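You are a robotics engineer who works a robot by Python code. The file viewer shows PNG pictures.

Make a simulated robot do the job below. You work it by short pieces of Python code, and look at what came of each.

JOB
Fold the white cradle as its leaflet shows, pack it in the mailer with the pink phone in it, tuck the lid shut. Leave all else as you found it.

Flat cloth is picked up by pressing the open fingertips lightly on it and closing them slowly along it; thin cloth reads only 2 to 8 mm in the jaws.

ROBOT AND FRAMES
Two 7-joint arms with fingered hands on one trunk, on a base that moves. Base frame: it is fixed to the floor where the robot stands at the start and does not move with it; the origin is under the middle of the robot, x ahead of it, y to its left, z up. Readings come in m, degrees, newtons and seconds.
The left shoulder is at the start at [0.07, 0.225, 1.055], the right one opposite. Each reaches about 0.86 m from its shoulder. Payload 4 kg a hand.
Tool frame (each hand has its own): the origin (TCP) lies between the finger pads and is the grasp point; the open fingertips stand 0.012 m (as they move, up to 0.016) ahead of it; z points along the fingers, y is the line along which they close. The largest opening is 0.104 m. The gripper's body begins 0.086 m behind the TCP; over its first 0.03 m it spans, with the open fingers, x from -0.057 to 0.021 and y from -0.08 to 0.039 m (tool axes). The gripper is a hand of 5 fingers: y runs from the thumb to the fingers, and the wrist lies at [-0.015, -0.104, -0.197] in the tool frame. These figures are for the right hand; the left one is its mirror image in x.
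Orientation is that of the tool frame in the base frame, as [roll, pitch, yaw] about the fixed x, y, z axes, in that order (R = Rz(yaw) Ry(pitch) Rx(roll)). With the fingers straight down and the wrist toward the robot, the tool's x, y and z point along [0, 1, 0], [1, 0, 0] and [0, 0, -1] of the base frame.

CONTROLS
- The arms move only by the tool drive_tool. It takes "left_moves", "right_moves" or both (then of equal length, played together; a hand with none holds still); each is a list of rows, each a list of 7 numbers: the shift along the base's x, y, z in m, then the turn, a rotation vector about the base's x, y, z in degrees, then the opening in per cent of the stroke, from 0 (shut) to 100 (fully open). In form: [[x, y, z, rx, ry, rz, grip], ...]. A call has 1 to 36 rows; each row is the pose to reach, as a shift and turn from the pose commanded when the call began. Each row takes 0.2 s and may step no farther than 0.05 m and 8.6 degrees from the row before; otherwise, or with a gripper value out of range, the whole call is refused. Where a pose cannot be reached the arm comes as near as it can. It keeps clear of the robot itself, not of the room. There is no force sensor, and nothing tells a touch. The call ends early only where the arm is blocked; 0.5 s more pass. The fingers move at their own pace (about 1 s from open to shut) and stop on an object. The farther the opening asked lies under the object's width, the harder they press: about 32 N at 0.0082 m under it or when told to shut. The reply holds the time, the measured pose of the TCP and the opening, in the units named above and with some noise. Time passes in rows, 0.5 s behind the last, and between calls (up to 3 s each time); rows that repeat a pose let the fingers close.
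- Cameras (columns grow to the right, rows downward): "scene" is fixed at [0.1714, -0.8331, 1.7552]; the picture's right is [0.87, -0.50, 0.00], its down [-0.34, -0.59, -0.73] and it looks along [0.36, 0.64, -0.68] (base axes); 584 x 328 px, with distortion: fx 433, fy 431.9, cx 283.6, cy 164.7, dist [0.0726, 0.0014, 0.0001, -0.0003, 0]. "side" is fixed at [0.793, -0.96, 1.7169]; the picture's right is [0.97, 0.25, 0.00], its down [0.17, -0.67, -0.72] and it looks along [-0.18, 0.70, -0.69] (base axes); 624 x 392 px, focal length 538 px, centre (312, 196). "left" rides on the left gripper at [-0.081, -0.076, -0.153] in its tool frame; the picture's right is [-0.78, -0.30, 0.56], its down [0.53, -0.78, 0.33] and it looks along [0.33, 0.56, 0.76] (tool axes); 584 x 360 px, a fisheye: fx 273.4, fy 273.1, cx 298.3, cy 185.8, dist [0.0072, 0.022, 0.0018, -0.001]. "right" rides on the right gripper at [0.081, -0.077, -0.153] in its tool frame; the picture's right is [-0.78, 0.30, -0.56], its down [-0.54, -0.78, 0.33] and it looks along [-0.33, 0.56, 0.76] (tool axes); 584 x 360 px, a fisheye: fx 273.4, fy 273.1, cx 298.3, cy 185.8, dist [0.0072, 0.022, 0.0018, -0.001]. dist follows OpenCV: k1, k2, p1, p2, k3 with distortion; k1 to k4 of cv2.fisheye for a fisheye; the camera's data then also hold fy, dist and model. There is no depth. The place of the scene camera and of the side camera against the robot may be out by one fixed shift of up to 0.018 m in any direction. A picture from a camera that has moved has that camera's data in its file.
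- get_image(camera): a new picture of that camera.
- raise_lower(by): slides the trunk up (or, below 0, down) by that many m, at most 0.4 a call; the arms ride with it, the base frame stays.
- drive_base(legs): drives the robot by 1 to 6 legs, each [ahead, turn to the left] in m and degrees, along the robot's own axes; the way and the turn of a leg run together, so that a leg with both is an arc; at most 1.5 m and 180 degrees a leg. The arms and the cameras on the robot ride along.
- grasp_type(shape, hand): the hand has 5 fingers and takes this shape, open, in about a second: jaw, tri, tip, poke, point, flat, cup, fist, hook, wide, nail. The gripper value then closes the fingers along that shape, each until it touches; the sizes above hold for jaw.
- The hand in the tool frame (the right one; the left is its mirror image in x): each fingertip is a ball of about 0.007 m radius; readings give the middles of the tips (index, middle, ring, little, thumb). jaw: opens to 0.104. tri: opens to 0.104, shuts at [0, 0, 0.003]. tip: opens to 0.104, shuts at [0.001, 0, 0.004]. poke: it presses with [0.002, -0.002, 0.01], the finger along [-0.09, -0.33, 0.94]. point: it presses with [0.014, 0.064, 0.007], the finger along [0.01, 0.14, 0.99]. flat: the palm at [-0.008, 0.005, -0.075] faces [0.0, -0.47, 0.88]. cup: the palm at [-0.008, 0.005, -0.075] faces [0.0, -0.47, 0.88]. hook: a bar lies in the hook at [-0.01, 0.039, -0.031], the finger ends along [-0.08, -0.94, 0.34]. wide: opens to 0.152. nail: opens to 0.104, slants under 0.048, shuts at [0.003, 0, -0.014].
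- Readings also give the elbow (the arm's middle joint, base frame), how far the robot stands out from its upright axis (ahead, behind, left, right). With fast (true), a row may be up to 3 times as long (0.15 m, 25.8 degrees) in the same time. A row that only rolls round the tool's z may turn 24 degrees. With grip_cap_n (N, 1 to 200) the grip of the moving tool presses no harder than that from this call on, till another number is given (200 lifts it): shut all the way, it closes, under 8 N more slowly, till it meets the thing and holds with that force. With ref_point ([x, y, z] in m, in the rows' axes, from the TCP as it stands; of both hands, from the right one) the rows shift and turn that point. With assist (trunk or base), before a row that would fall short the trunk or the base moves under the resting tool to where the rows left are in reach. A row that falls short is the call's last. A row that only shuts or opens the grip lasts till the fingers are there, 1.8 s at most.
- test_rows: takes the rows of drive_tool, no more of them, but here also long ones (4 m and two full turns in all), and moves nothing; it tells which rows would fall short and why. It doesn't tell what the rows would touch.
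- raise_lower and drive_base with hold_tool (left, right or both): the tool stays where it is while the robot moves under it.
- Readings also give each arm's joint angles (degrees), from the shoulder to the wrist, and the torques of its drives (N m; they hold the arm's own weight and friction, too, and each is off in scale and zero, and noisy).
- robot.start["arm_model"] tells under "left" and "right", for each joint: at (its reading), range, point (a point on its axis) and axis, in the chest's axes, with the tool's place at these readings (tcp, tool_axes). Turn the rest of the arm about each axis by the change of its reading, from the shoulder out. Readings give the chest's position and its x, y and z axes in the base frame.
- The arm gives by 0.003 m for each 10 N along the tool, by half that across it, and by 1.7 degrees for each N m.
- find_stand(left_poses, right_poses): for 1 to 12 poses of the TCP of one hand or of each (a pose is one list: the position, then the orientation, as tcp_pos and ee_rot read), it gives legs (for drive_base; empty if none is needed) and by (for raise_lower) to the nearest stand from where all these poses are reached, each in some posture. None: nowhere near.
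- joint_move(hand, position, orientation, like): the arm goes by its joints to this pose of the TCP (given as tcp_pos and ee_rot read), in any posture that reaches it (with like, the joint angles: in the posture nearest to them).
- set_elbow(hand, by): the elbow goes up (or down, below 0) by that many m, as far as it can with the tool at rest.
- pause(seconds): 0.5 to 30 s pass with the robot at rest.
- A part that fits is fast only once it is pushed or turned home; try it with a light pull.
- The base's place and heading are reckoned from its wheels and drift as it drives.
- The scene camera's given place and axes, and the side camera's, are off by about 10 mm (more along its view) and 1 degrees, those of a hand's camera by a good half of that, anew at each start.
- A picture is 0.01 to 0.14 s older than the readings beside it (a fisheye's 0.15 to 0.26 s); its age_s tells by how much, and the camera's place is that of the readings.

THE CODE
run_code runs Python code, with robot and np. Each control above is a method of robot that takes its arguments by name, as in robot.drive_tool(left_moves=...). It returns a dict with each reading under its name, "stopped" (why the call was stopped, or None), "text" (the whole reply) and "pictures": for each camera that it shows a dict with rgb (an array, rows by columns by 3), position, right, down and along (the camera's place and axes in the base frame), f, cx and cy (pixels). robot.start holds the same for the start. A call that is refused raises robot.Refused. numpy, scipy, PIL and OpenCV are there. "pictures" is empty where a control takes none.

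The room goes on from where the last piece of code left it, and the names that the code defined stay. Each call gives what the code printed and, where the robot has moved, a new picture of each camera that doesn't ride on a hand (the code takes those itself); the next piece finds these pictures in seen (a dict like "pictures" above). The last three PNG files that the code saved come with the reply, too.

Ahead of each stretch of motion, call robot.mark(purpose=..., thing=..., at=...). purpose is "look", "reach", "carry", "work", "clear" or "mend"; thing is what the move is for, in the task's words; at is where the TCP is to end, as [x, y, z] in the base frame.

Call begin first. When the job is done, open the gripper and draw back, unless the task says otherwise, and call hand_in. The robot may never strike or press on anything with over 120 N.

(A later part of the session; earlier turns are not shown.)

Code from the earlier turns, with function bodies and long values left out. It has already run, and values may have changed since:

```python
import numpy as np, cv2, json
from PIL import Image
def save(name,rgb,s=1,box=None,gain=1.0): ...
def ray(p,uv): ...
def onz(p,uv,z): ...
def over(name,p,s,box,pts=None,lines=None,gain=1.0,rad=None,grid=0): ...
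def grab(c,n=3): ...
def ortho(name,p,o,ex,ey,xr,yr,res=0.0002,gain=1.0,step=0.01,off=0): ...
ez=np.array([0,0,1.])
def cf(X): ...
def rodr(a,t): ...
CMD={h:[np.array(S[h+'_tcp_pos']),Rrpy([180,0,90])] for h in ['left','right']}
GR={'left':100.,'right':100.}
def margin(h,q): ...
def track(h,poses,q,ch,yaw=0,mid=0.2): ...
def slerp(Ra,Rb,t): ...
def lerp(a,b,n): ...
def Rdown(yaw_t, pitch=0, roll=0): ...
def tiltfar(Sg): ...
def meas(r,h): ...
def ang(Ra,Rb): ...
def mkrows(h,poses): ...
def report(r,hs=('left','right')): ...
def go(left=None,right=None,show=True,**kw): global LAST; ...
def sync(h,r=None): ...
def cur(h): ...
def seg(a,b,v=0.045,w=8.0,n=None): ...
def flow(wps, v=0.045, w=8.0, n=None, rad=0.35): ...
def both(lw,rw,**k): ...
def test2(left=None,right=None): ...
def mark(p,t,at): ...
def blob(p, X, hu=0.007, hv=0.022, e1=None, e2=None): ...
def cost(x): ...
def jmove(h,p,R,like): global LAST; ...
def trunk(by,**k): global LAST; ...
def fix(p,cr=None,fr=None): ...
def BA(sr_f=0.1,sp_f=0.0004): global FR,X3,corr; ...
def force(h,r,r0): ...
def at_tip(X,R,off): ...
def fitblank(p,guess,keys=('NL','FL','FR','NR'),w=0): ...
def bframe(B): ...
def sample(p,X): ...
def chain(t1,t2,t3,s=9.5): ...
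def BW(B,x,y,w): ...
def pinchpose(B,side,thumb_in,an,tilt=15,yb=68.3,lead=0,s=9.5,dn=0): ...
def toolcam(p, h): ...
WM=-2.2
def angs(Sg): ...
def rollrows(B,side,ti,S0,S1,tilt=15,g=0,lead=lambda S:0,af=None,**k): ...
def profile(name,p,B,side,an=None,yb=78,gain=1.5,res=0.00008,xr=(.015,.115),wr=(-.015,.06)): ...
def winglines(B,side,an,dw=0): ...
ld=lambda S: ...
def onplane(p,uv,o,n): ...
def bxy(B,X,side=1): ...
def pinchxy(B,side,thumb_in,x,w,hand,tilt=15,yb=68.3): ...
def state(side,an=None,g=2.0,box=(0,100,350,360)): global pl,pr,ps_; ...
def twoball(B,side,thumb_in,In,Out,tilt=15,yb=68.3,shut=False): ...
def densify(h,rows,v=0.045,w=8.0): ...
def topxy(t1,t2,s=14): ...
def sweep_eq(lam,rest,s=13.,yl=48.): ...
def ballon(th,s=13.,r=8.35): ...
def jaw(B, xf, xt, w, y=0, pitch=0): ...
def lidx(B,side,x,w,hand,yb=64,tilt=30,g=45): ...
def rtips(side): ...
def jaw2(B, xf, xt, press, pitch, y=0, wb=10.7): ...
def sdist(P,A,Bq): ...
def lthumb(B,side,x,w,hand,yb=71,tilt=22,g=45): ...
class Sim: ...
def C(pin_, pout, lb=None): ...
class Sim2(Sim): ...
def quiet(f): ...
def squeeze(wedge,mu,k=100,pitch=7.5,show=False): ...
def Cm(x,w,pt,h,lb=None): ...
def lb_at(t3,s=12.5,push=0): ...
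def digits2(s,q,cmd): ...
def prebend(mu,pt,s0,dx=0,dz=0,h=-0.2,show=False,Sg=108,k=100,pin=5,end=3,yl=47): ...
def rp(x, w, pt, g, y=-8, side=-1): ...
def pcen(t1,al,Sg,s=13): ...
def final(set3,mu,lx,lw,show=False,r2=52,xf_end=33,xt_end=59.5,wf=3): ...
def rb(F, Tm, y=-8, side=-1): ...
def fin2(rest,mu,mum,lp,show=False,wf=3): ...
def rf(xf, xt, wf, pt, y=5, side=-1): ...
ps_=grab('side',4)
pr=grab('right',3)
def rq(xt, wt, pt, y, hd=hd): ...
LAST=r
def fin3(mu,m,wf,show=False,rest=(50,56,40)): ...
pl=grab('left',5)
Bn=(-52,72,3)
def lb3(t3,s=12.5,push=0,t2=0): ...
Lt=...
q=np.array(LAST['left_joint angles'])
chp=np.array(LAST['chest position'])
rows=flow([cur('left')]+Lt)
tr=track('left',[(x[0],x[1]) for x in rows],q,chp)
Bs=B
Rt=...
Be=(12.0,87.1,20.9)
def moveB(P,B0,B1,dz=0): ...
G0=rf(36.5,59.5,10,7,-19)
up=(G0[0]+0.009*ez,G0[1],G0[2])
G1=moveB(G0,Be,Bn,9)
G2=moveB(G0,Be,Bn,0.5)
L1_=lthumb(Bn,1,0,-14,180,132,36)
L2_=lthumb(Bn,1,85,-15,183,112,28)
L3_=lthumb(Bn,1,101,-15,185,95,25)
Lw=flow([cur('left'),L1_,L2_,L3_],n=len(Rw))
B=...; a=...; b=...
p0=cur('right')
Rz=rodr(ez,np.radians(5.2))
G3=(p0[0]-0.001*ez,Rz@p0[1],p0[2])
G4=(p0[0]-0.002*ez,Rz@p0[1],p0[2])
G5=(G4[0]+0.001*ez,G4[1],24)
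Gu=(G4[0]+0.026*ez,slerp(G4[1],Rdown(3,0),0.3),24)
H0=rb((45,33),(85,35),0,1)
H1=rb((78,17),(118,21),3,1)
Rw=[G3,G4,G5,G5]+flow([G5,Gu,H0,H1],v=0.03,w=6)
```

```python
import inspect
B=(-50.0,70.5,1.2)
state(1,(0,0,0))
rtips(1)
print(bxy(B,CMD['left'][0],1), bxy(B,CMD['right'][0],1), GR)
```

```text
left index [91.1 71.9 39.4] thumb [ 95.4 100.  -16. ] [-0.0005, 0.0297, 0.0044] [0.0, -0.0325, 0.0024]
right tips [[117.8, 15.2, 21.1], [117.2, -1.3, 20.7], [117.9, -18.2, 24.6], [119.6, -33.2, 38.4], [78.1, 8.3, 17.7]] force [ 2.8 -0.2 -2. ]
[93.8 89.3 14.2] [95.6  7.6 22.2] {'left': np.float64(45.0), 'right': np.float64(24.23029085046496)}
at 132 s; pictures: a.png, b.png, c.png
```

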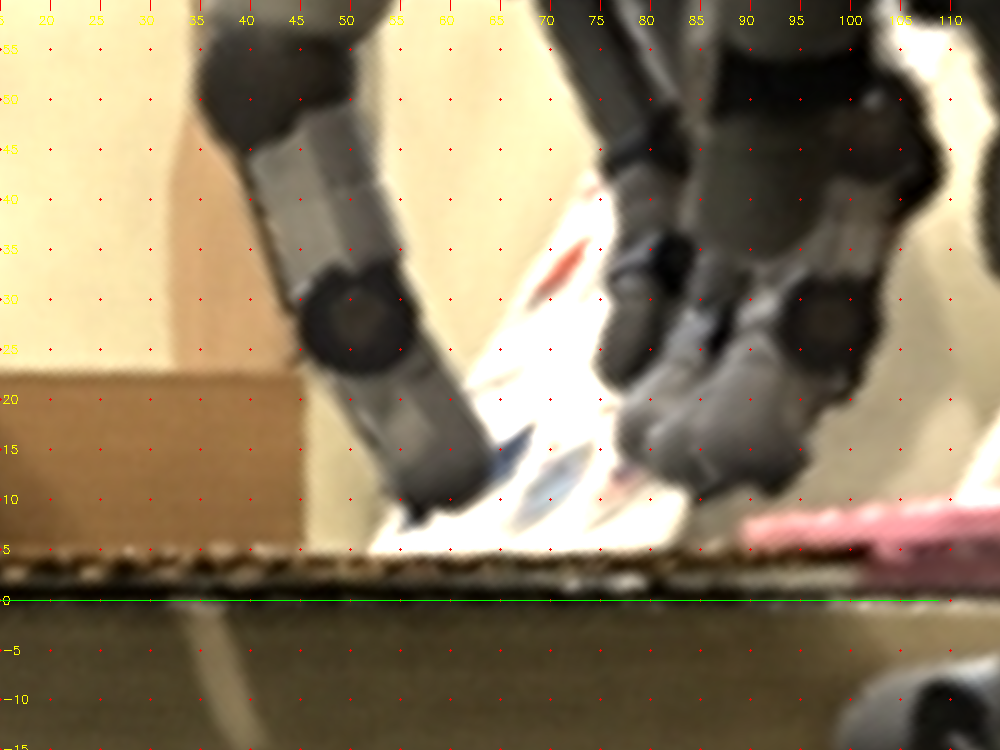

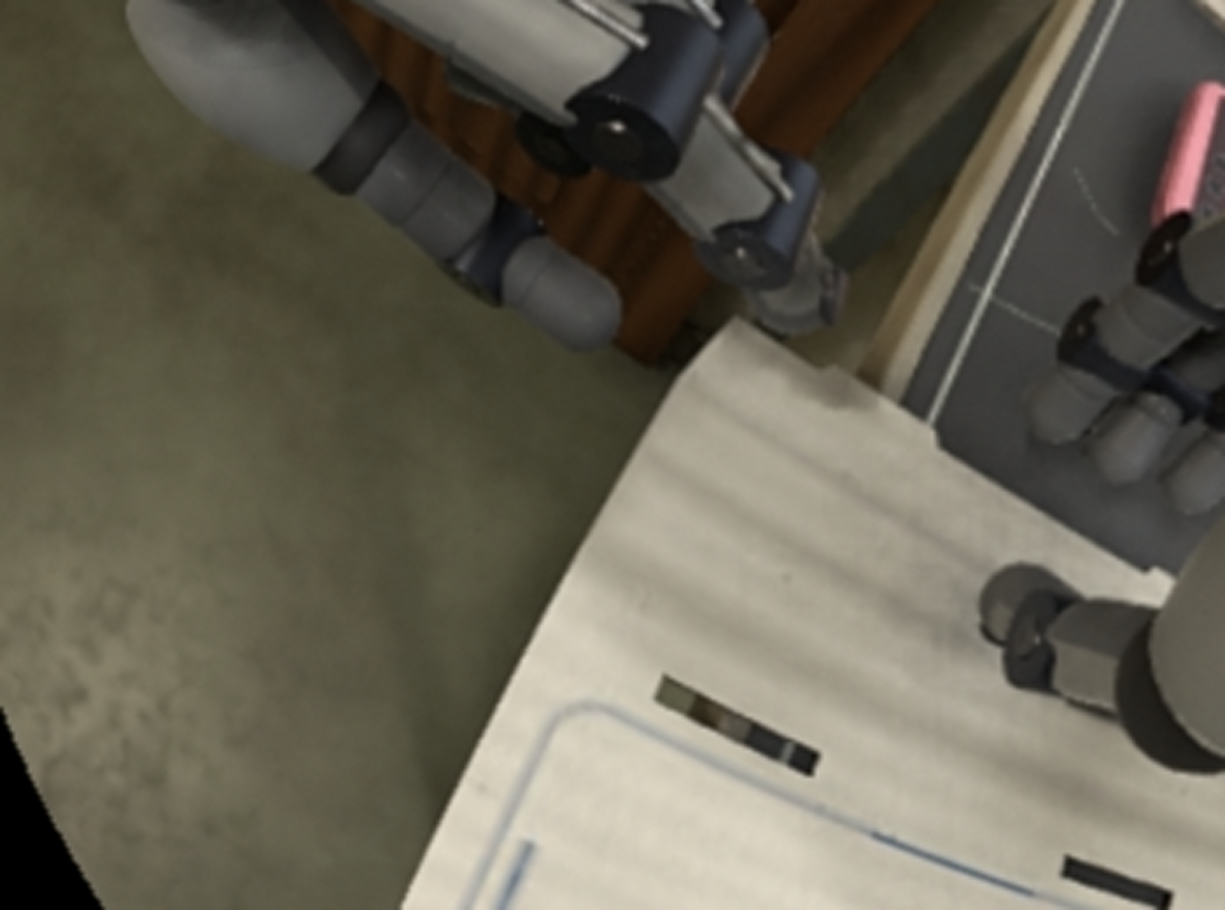

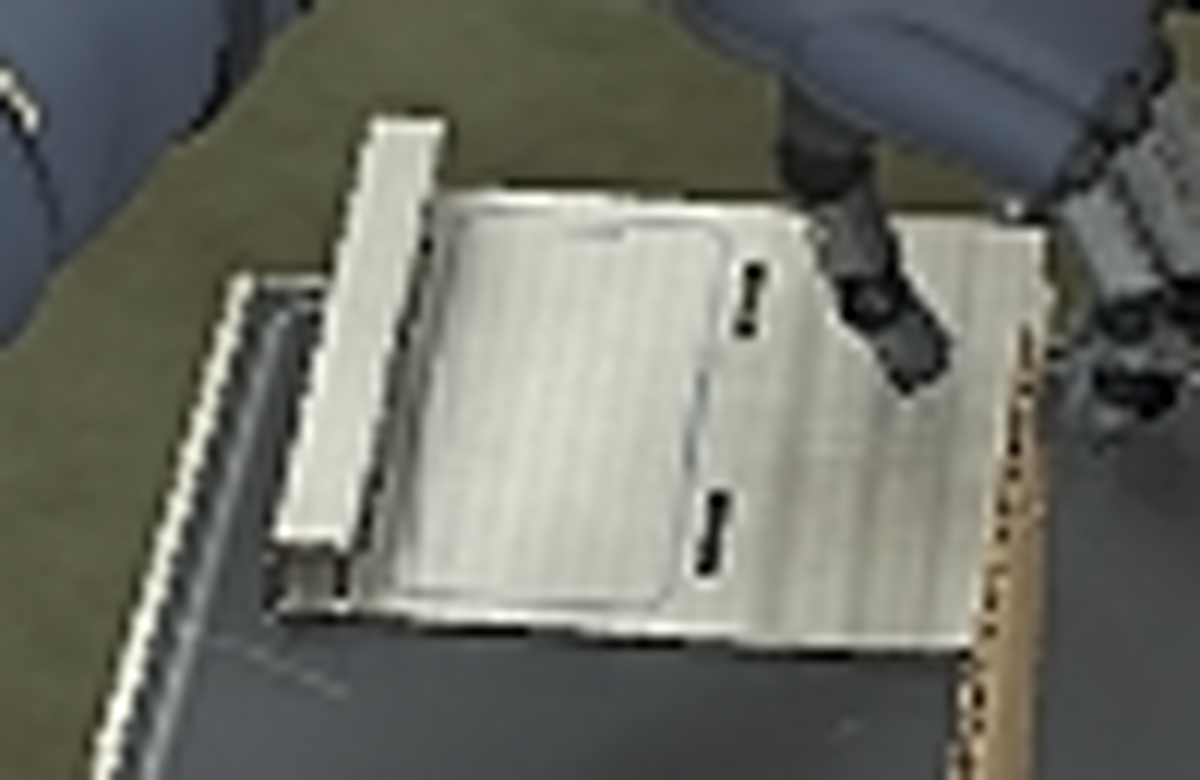

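```python
R_far0=LAST
r1=rb((78.5,9.5),(118.5,16.5),0,1)
r2=(r1[0]-ez*0.012,r1[1],r1[2])
l1=lthumb(B,1,101,-12,190,64,25,g=35)
lw,rw=both([cur('left'),l1],[cur('right'),r1,r2],v=0.008,w=3)
print(len(lw)); print(test2(lw,rw))
mark('work','white cradle',r2[0])
go(left=lw,right=rw)
rtips(1); state(1,(0,0,0))
```

```text
6
6 rows: every row is in reach
True
NOTE ["left joints allow a turn about the tool's z of: [250.0, -110.0]", "right joints allow a turn about the tool's z of: [30.0, -100.0]"]
t 134.8 stopped None chest z 0.9572
left T [ 45.2 128.6   8.6] err [-0.3  0.2 -1.4] rot err 0.4 gap 0.036 q [66.2, 50.5, -76.0, 57.9, 3.8, 80.8, 65.5] tq [14.09, 5.71, 6.21, 1.54, 1.27, 0.3, -0.02]
    tips [[41.8, 114.4, 29.2], [49.8, 173.3, 26.4], [64.8, 182.3, 30.6], [75.3, 189.2, 33.0], [49.7, 136.6, -15.8]]
right T [45.8 74.3 16.3] err [-2.2  1.7 14.4] rot err 0.3 gap 0.0241 q [97.7, -7.7, -92.9, 72.1, 52.9, -75.6, 78.7] tq [6.83, 1.76, -0.66, 0.62, 1.04, -0.83, -0.42]
    tips [[66.4, 80.2, 16.0], [65.7, 63.8, 15.5], [67.4, 45.9, 20.1], [66.6, 31.7, 33.0], [28.9, 74.5, 10.4]]
right tips [[116.6, 7.3, 18.2], [115.6, -9.1, 17.7], [116.9, -27.0, 22.3], [115.7, -41.2, 35.2], [79.0, 2.4, 12.6]] force [  4.1  -1.8 -21.8]
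left index [92.7 42.  31.4] thumb [101.1  64.  -13.6] [0.0, 0.0249, 0.0039] [0.0003, -0.0259, 0.0033]
at 135 s; pictures: scene, side, a.png, b.png, c.png
```

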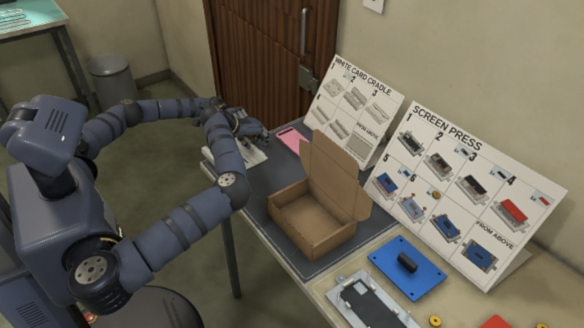

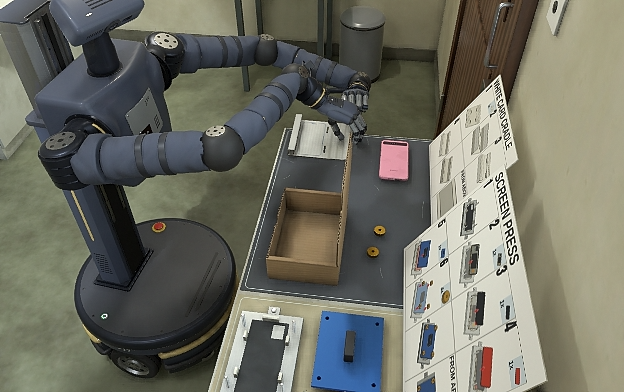

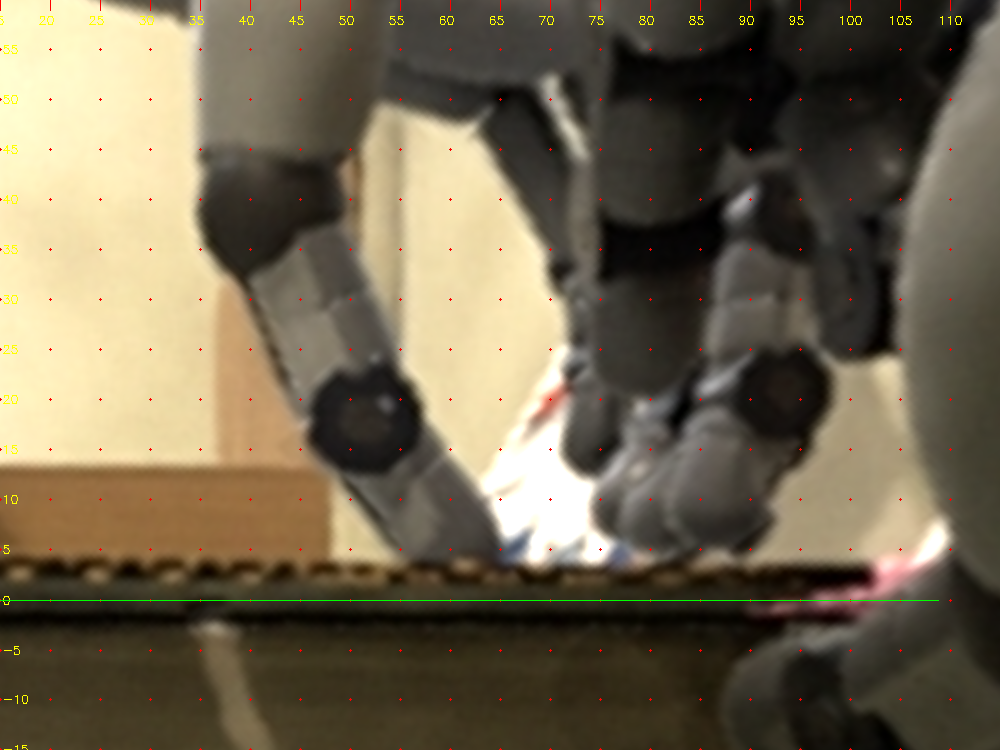

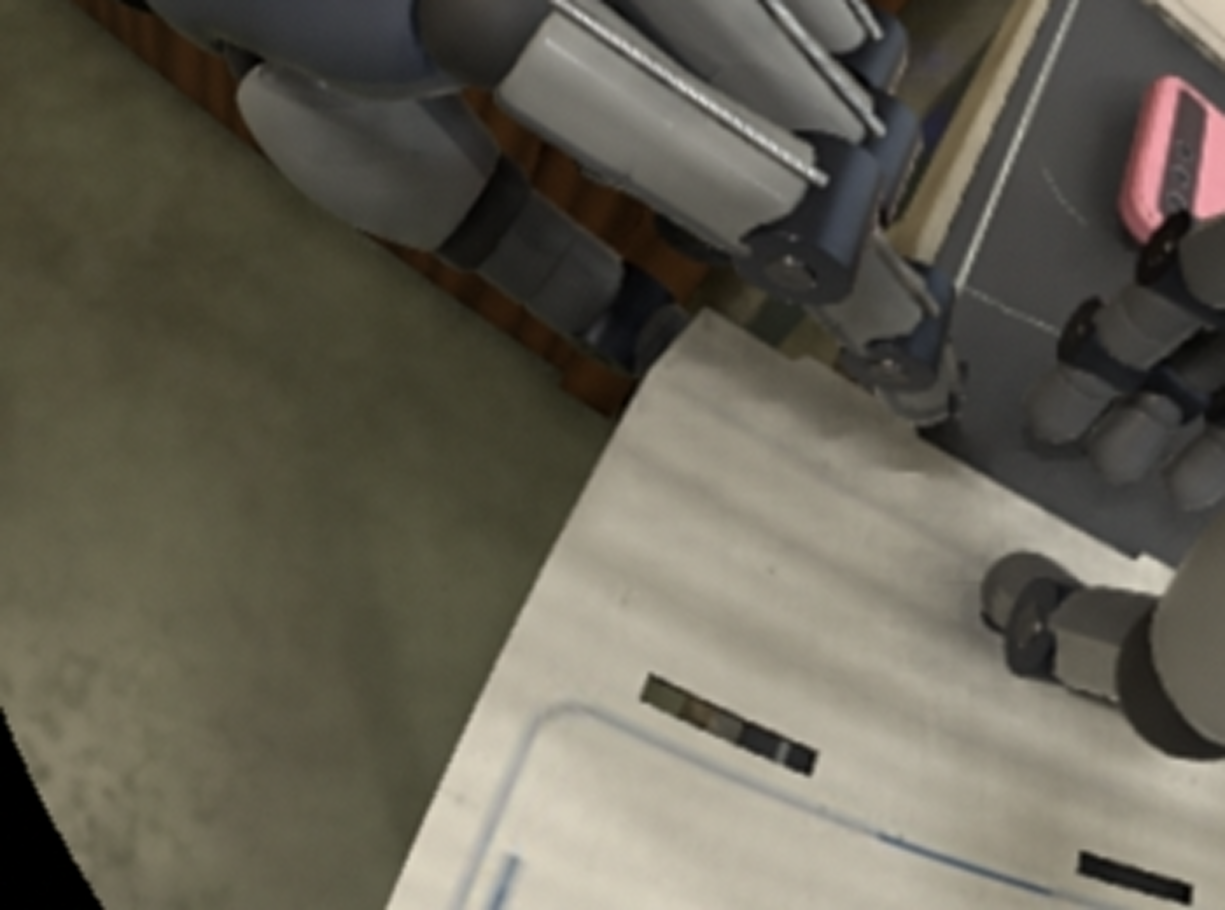

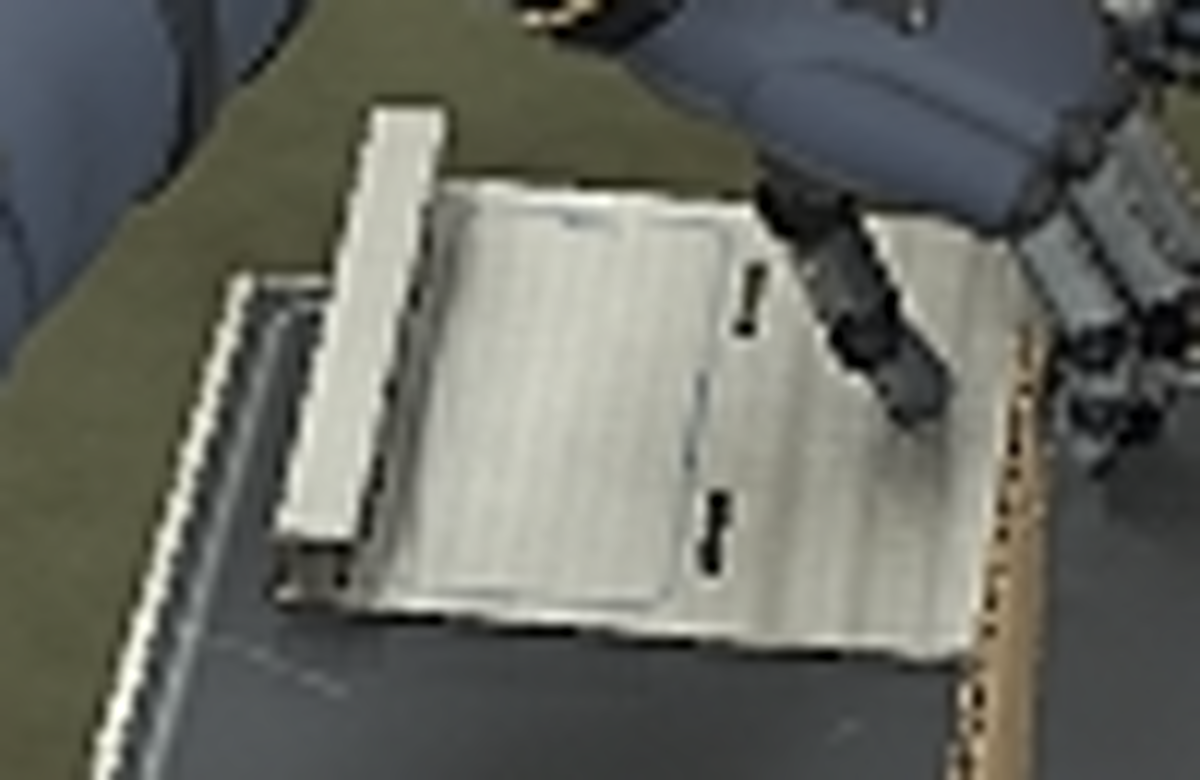

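```python
r3=rb((78.5,-6),(118.5,-3.5),0,1)
L=[cur('left')]+[lthumb(B,1,*lb3(t,push=p),h,64,25,g=35) for t,p,h in [(0,1,192),(15,3,200),(30,4,210),(45,5,222),(60,5,235)]]
lw=flow(L,v=0.004,w=5); rw=flow([cur('right'),r3],v=0.002,w=2); 
print(len(lw),len(rw)); print(test2(lw,rw+[rw[-1]]*(len(lw)-len(rw))))
mark('work','white cradle',L[-1][0])
go(left=lw,right=rw)
rtips(1); state(1,(0,0,60))
```

```text
11 5
11 rows: every row is in reach
True
NOTE ["left joints allow a turn about the tool's z of: [200.0, -110.0]", "right joints allow a turn about the tool's z of: [30.0, -90.0]"]
t 137.6 stopped None chest z 0.958
left T [ 28.5 128.5  17.8] err [ 2.4  0.5 -3.2] rot err 0.2 gap 0.0367 q [62.6, 53.8, -67.6, 65.4, -6.5, 84.0, 26.8] tq [16.69, 5.2, 9.12, 3.65, 2.84, 1.51, -0.03]
    tips [[11.6, 114.1, 29.8], [19.1, 173.0, 34.3], [26.8, 181.8, 48.0], [32.5, 188.6, 57.1], [49.3, 137.3, 3.6]]
right T [49.8 73.8 14.7] err [ 1.6  1.3 18.5] rot err 0.8 gap 0.0288 q [97.0, -9.4, -90.3, 65.4, 59.0, -76.4, 72.0] tq [2.11, 0.23, -2.92, 2.23, 1.93, -1.49, -0.57]
    tips [[70.4, 79.7, 12.2], [69.5, 63.3, 11.6], [71.7, 45.4, 15.9], [72.1, 31.1, 28.8], [27.3, 73.3, 11.2]]
right tips [[120.5, 6.7, 14.4], [119.4, -9.7, 13.8], [121.1, -27.7, 18.1], [121.3, -42.0, 31.0], [77.4, 1.2, 13.4]] force [  0.3  -1.8 -30.2]
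left index [62.5 42.3 32. ] thumb [100.7  64.8   5.8] [0.0, 0.0249, 0.0039] [0.0004, -0.0265, 0.003]
at 138 s; pictures: scene, side, a.png, b.png, c.png
```

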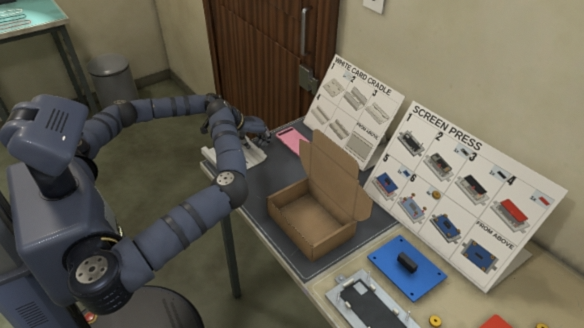

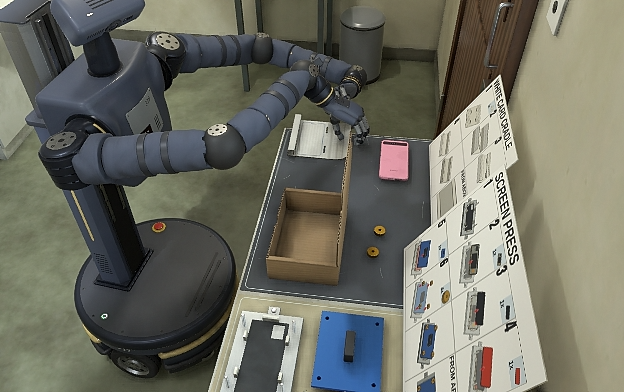

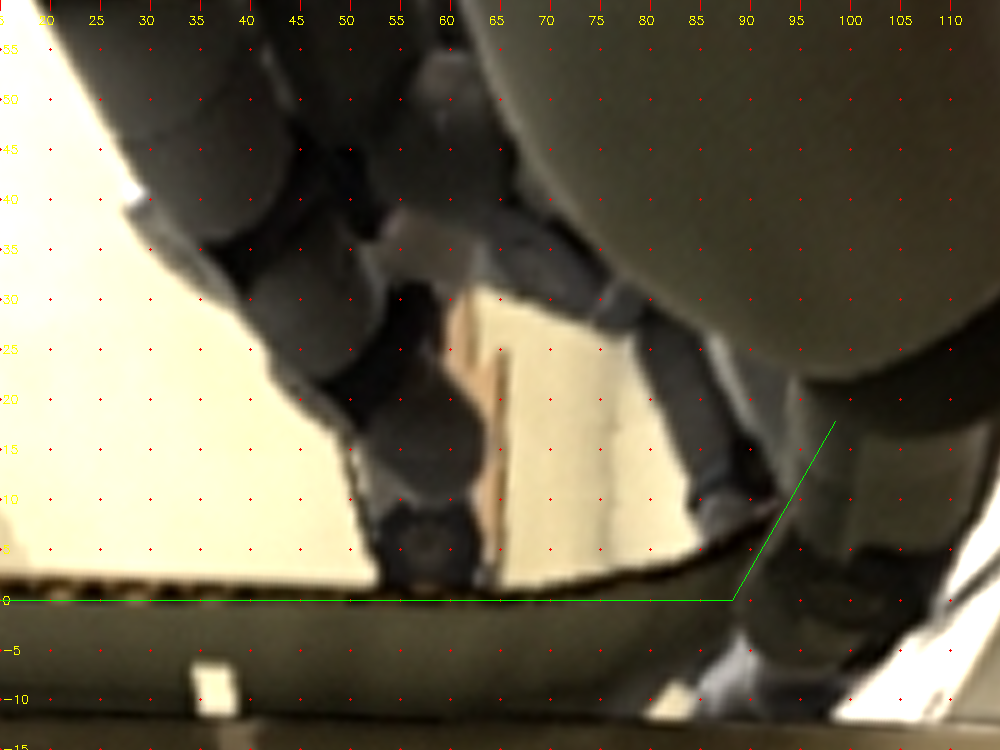

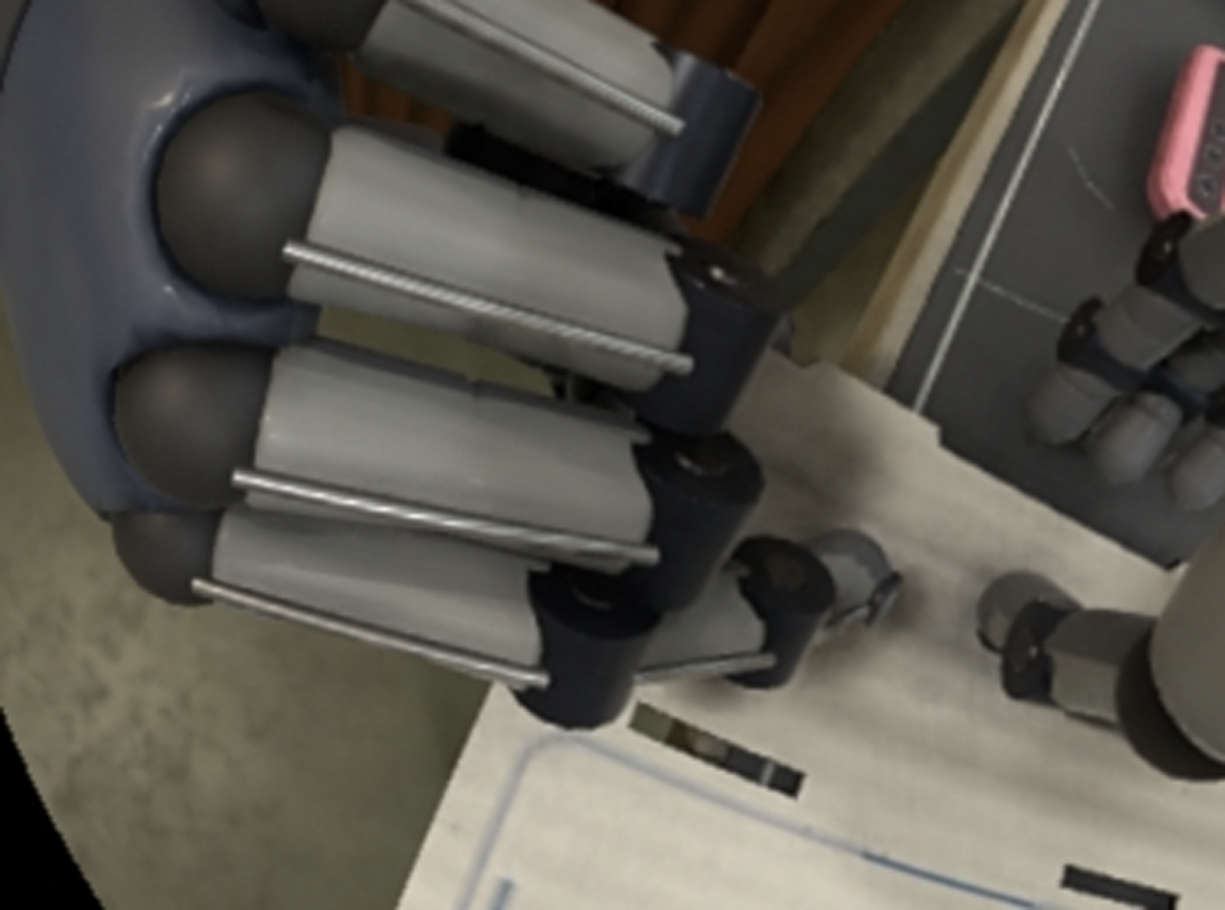

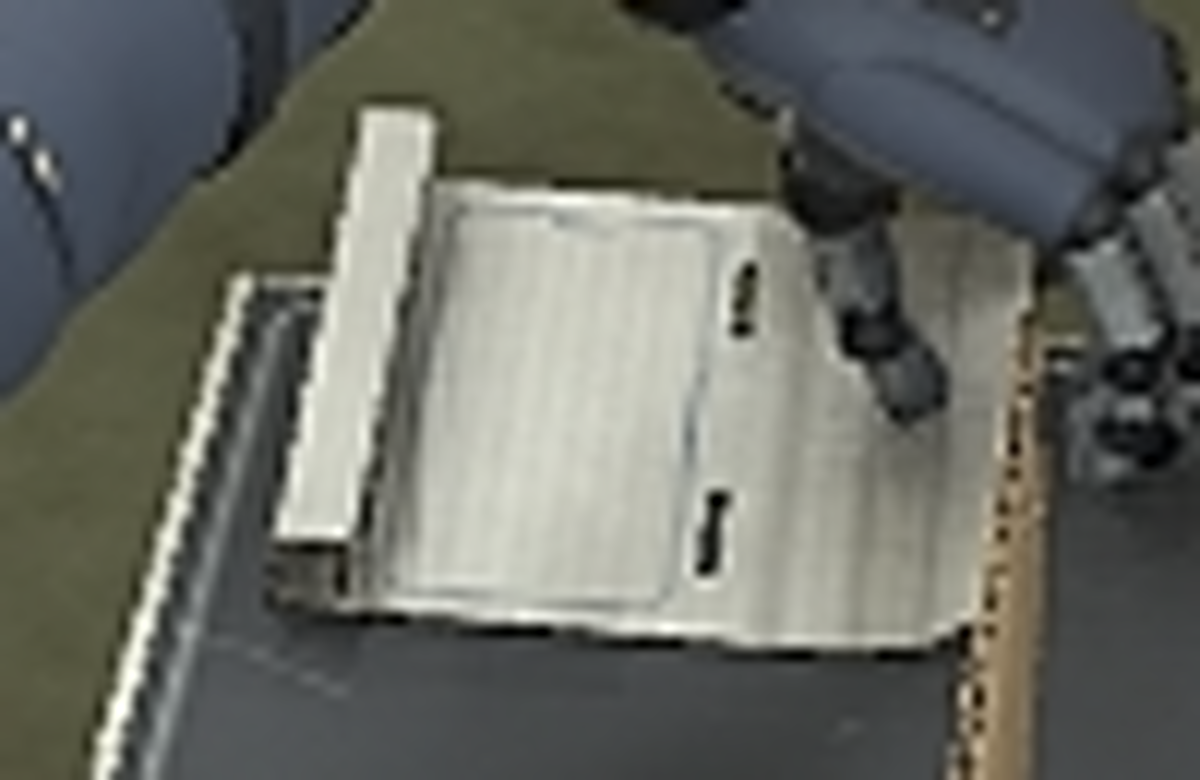

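```python
save('a.png',pl['rgb'],2.5,None,1.5); save('b.png',pr['rgb'],2.5,None,1.2); save('c.png',grab('scene',3)['rgb'],10,(190,100,300,180))
```

```text
at 138 s; pictures: a.png, b.png, c.png
```

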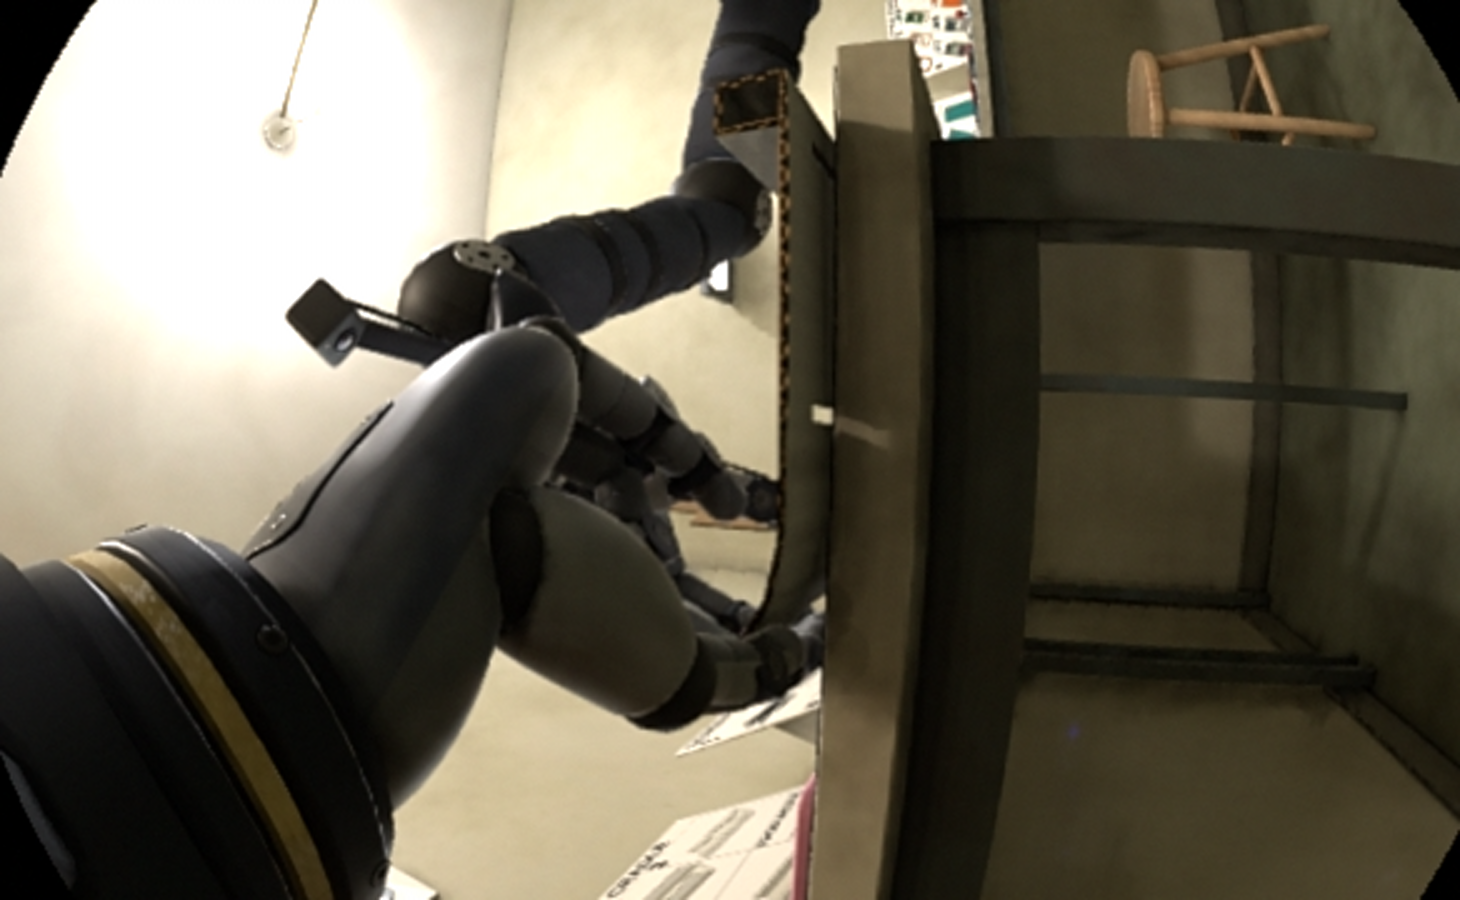

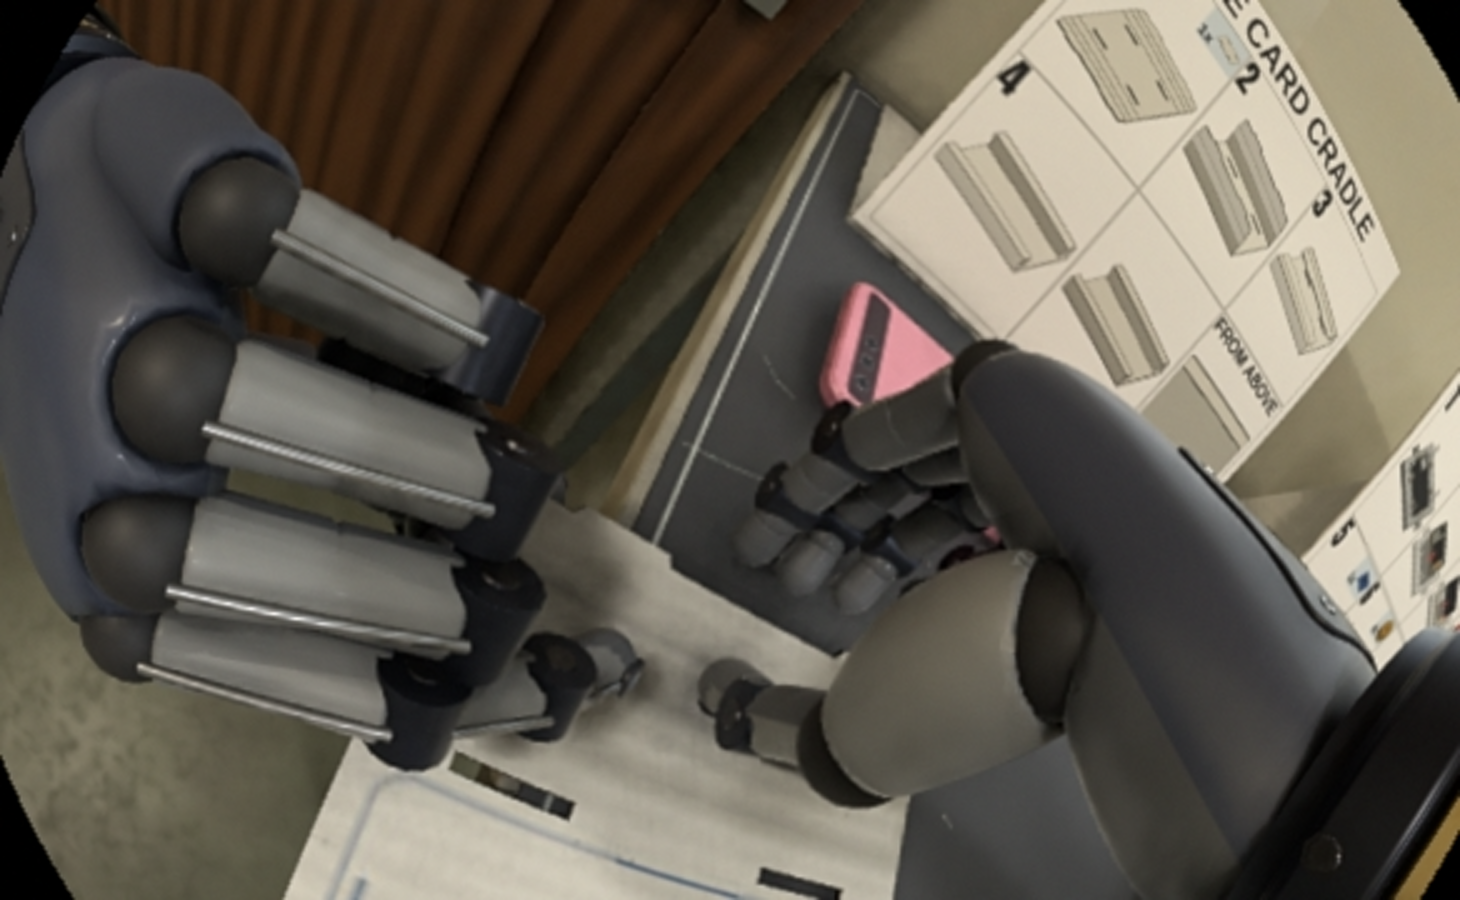

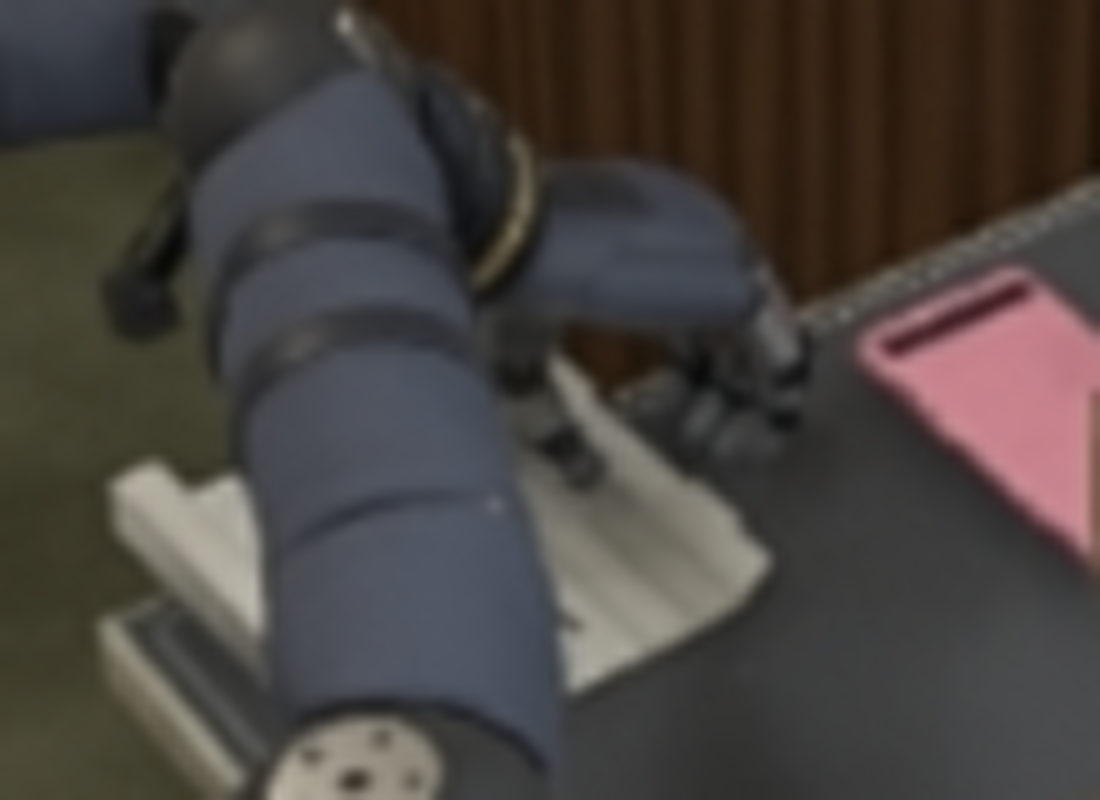

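```python
p=fix(pr); o,a_,b_=bframe(B)
for uv in [((450+ (573-450)/2)/2.5,785/2.5),(800/2.5,884/2.5)]:
    uv2,X=blob(p,onz(p,np.array(uv)-0.5,BW(B,0,0,WM+1.35)[2]) if False else onplane(p,np.array(uv)-0.5,BW(B,0,0,WM+1.35),ez),e1=a_,e2=b_); print('slot',bxy(B,X))
# edge of strip: intersect with y planes
for nm,uv,y in [('tab root +28',(672/2.5,568/2.5),28),('tab tip +30',(668/2.5,553/2.5),30),('tab tip 55',(585/2.5,508/2.5),55),('root -28',(835/2.5,657/2.5),-28)]:
    d=ray(p,np.array(uv)-0.5); print(nm,[bxy(B,onplane(p,np.array(uv)-0.5,BW(B,0,0,WM+w),ez)).tolist() for w in (8,12,16,20)])
over('a.png',p,4,(100,150,400,360),lines=winglines(B,1,(0,12,33),1.35),gain=1.2)
over('b.png',fix(ps_),12,(265,105,365,170),lines=winglines(B,1,(0,12,33),1.35))
```

```text
slot [45.5 61.2  1.3]
code22:14: RuntimeWarning: invalid value encountered in scalar divide
  X=X+(wgt*XX).sum()/wgt.sum()*e1+(wgt*YY).sum()/wgt.sum()*e2
slot [nan nan nan]
tab root +28 [[102.1, 24.7, 8.0], [100.0, 26.2, 12.0], [97.8, 27.8, 16.0], [95.7, 29.3, 20.0]]
tab tip +30 [[105.4, 27.2, 8.0], [103.1, 28.6, 12.0], [100.9, 30.1, 16.0], [98.6, 31.6, 20.0]]
tab tip 55 [[104.2, 52.0, 8.0], [102.0, 52.8, 12.0], [99.7, 53.6, 16.0], [97.5, 54.4, 20.0]]
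root -28 [[102.8, -32.8, 8.0], [100.6, -29.7, 12.0], [98.4, -26.6, 16.0], [96.3, -23.5, 20.0]]
at 138 s; pictures: a.png, b.png
```

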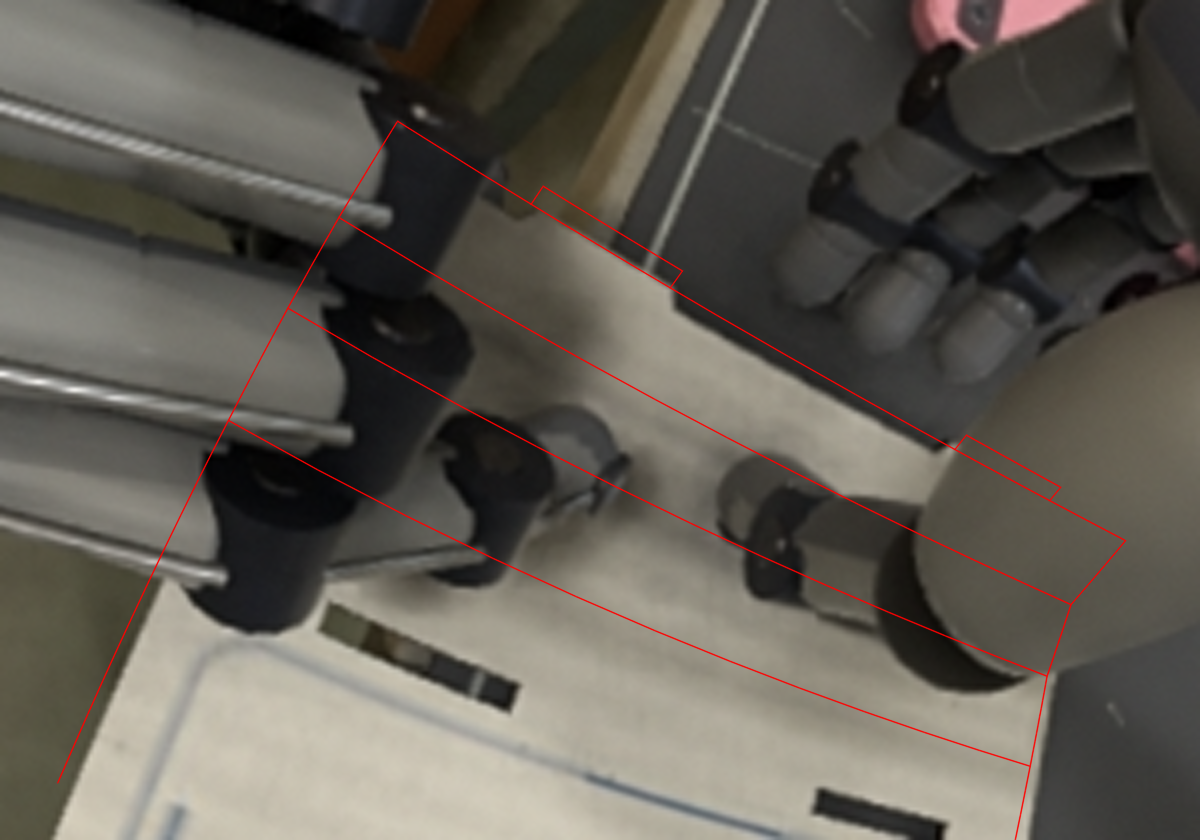

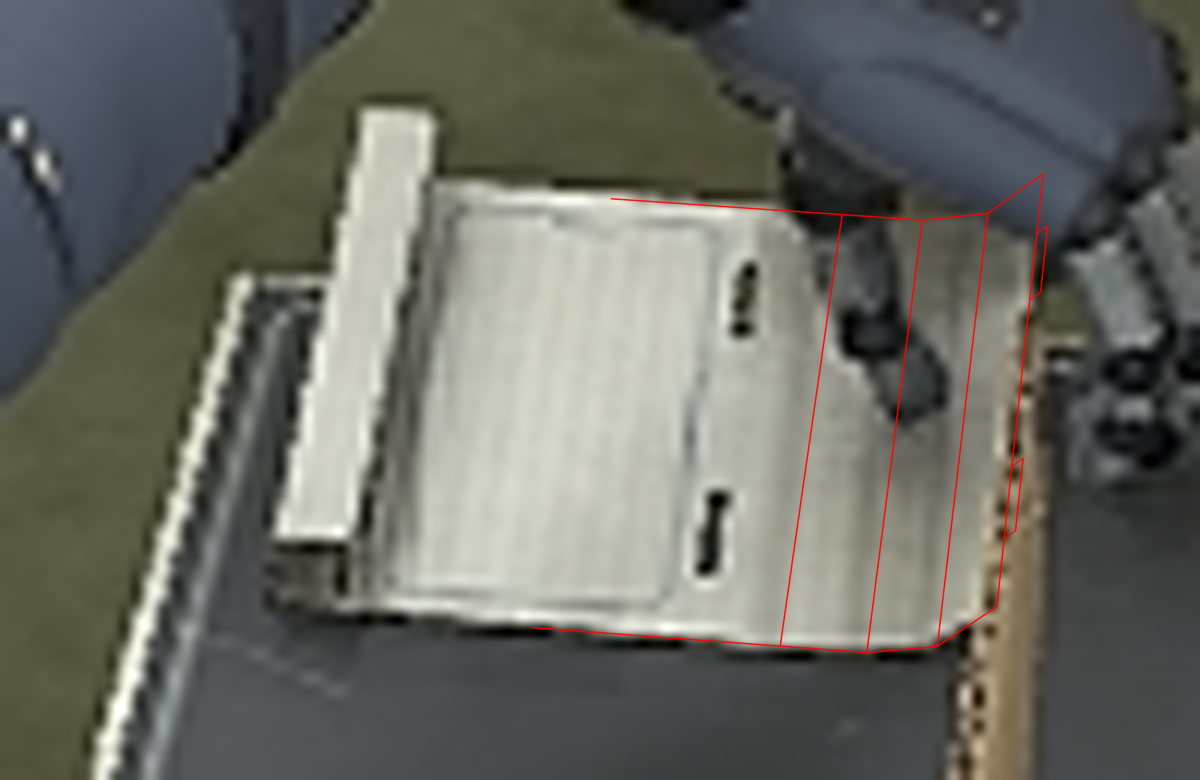

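```python
L=[cur('left'),lthumb(B,1,*lb3(72,push=5.5),243,64,25,g=35)]
lw=flow(L,v=0.002,w=4)
Rr=[cur('right'),rb((78.5,-5.5),(108,-4),0,1),rb((78,-3),(95,-2.5),0,1),rp(86,-2,2,0,0,1)]
rw=flow(Rr[:2],n=3)+flow(Rr[1:],v=0.002)+[Rr[-1]]*2
print(len(lw),len(rw),[round(float(x[2]),1) for x in rw])
mark('work','white cradle',Rr[-1][0])
go(left=lw,right=rw,grip_cap_n=40)
rtips(1); state(1,(0,0,90))
```

```text
4 10 [21.6, 16.5, 14.0, 12.3, 8.9, 5.5, 2.0, 0.0, 0.0, 0.0]
NOTE ["left joints allow a turn about the tool's z of: [190.0, -130.0]", "right joints allow a turn about the tool's z of: [30.0, -100.0]"]
t 140.2 stopped None chest z 0.9577
left T [ 23.2 127.6  18.4] err [ 1.5 -0.3 -1.5] rot err 0.1 gap 0.0356 q [61.5, 55.1, -66.1, 68.3, -8.5, 83.3, 19.9] tq [13.49, 7.17, 6.81, 2.16, 1.59, 0.37, 0.06]
    tips [[4.8, 113.1, 27.9], [11.5, 171.9, 33.7], [17.2, 180.7, 48.3], [21.6, 187.4, 58.2], [43.2, 136.0, 9.2]]
right T [36.4 72.1  6.8] err [ 0.5 -0.2  7.8] rot err 0.7 gap 0.0112 q [96.6, -8.6, -90.2, 68.1, 59.2, -77.8, 73.0] tq [9.84, 1.26, 2.49, 1.4, 1.02, -1.14, -0.11]
    tips [[44.4, 78.1, 4.3], [47.2, 61.8, 4.2], [49.1, 44.8, 7.4], [50.1, 29.5, 19.3], [33.8, 71.7, 9.8]]
right tips [[94.5, 5.6, 6.5], [97.0, -10.8, 6.4], [98.6, -27.8, 9.6], [99.2, -43.0, 21.5], [83.9, -0.6, 12.0]] force [ -2.6  -2.6 -14.4]
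left index [55.7 41.5 30.1] thumb [94.6 63.5 11.4] [0.0, 0.0249, 0.0039] [0.001, -0.0235, 0.0021]
at 140 s; pictures: scene, side, a.png, b.png, c.png
```

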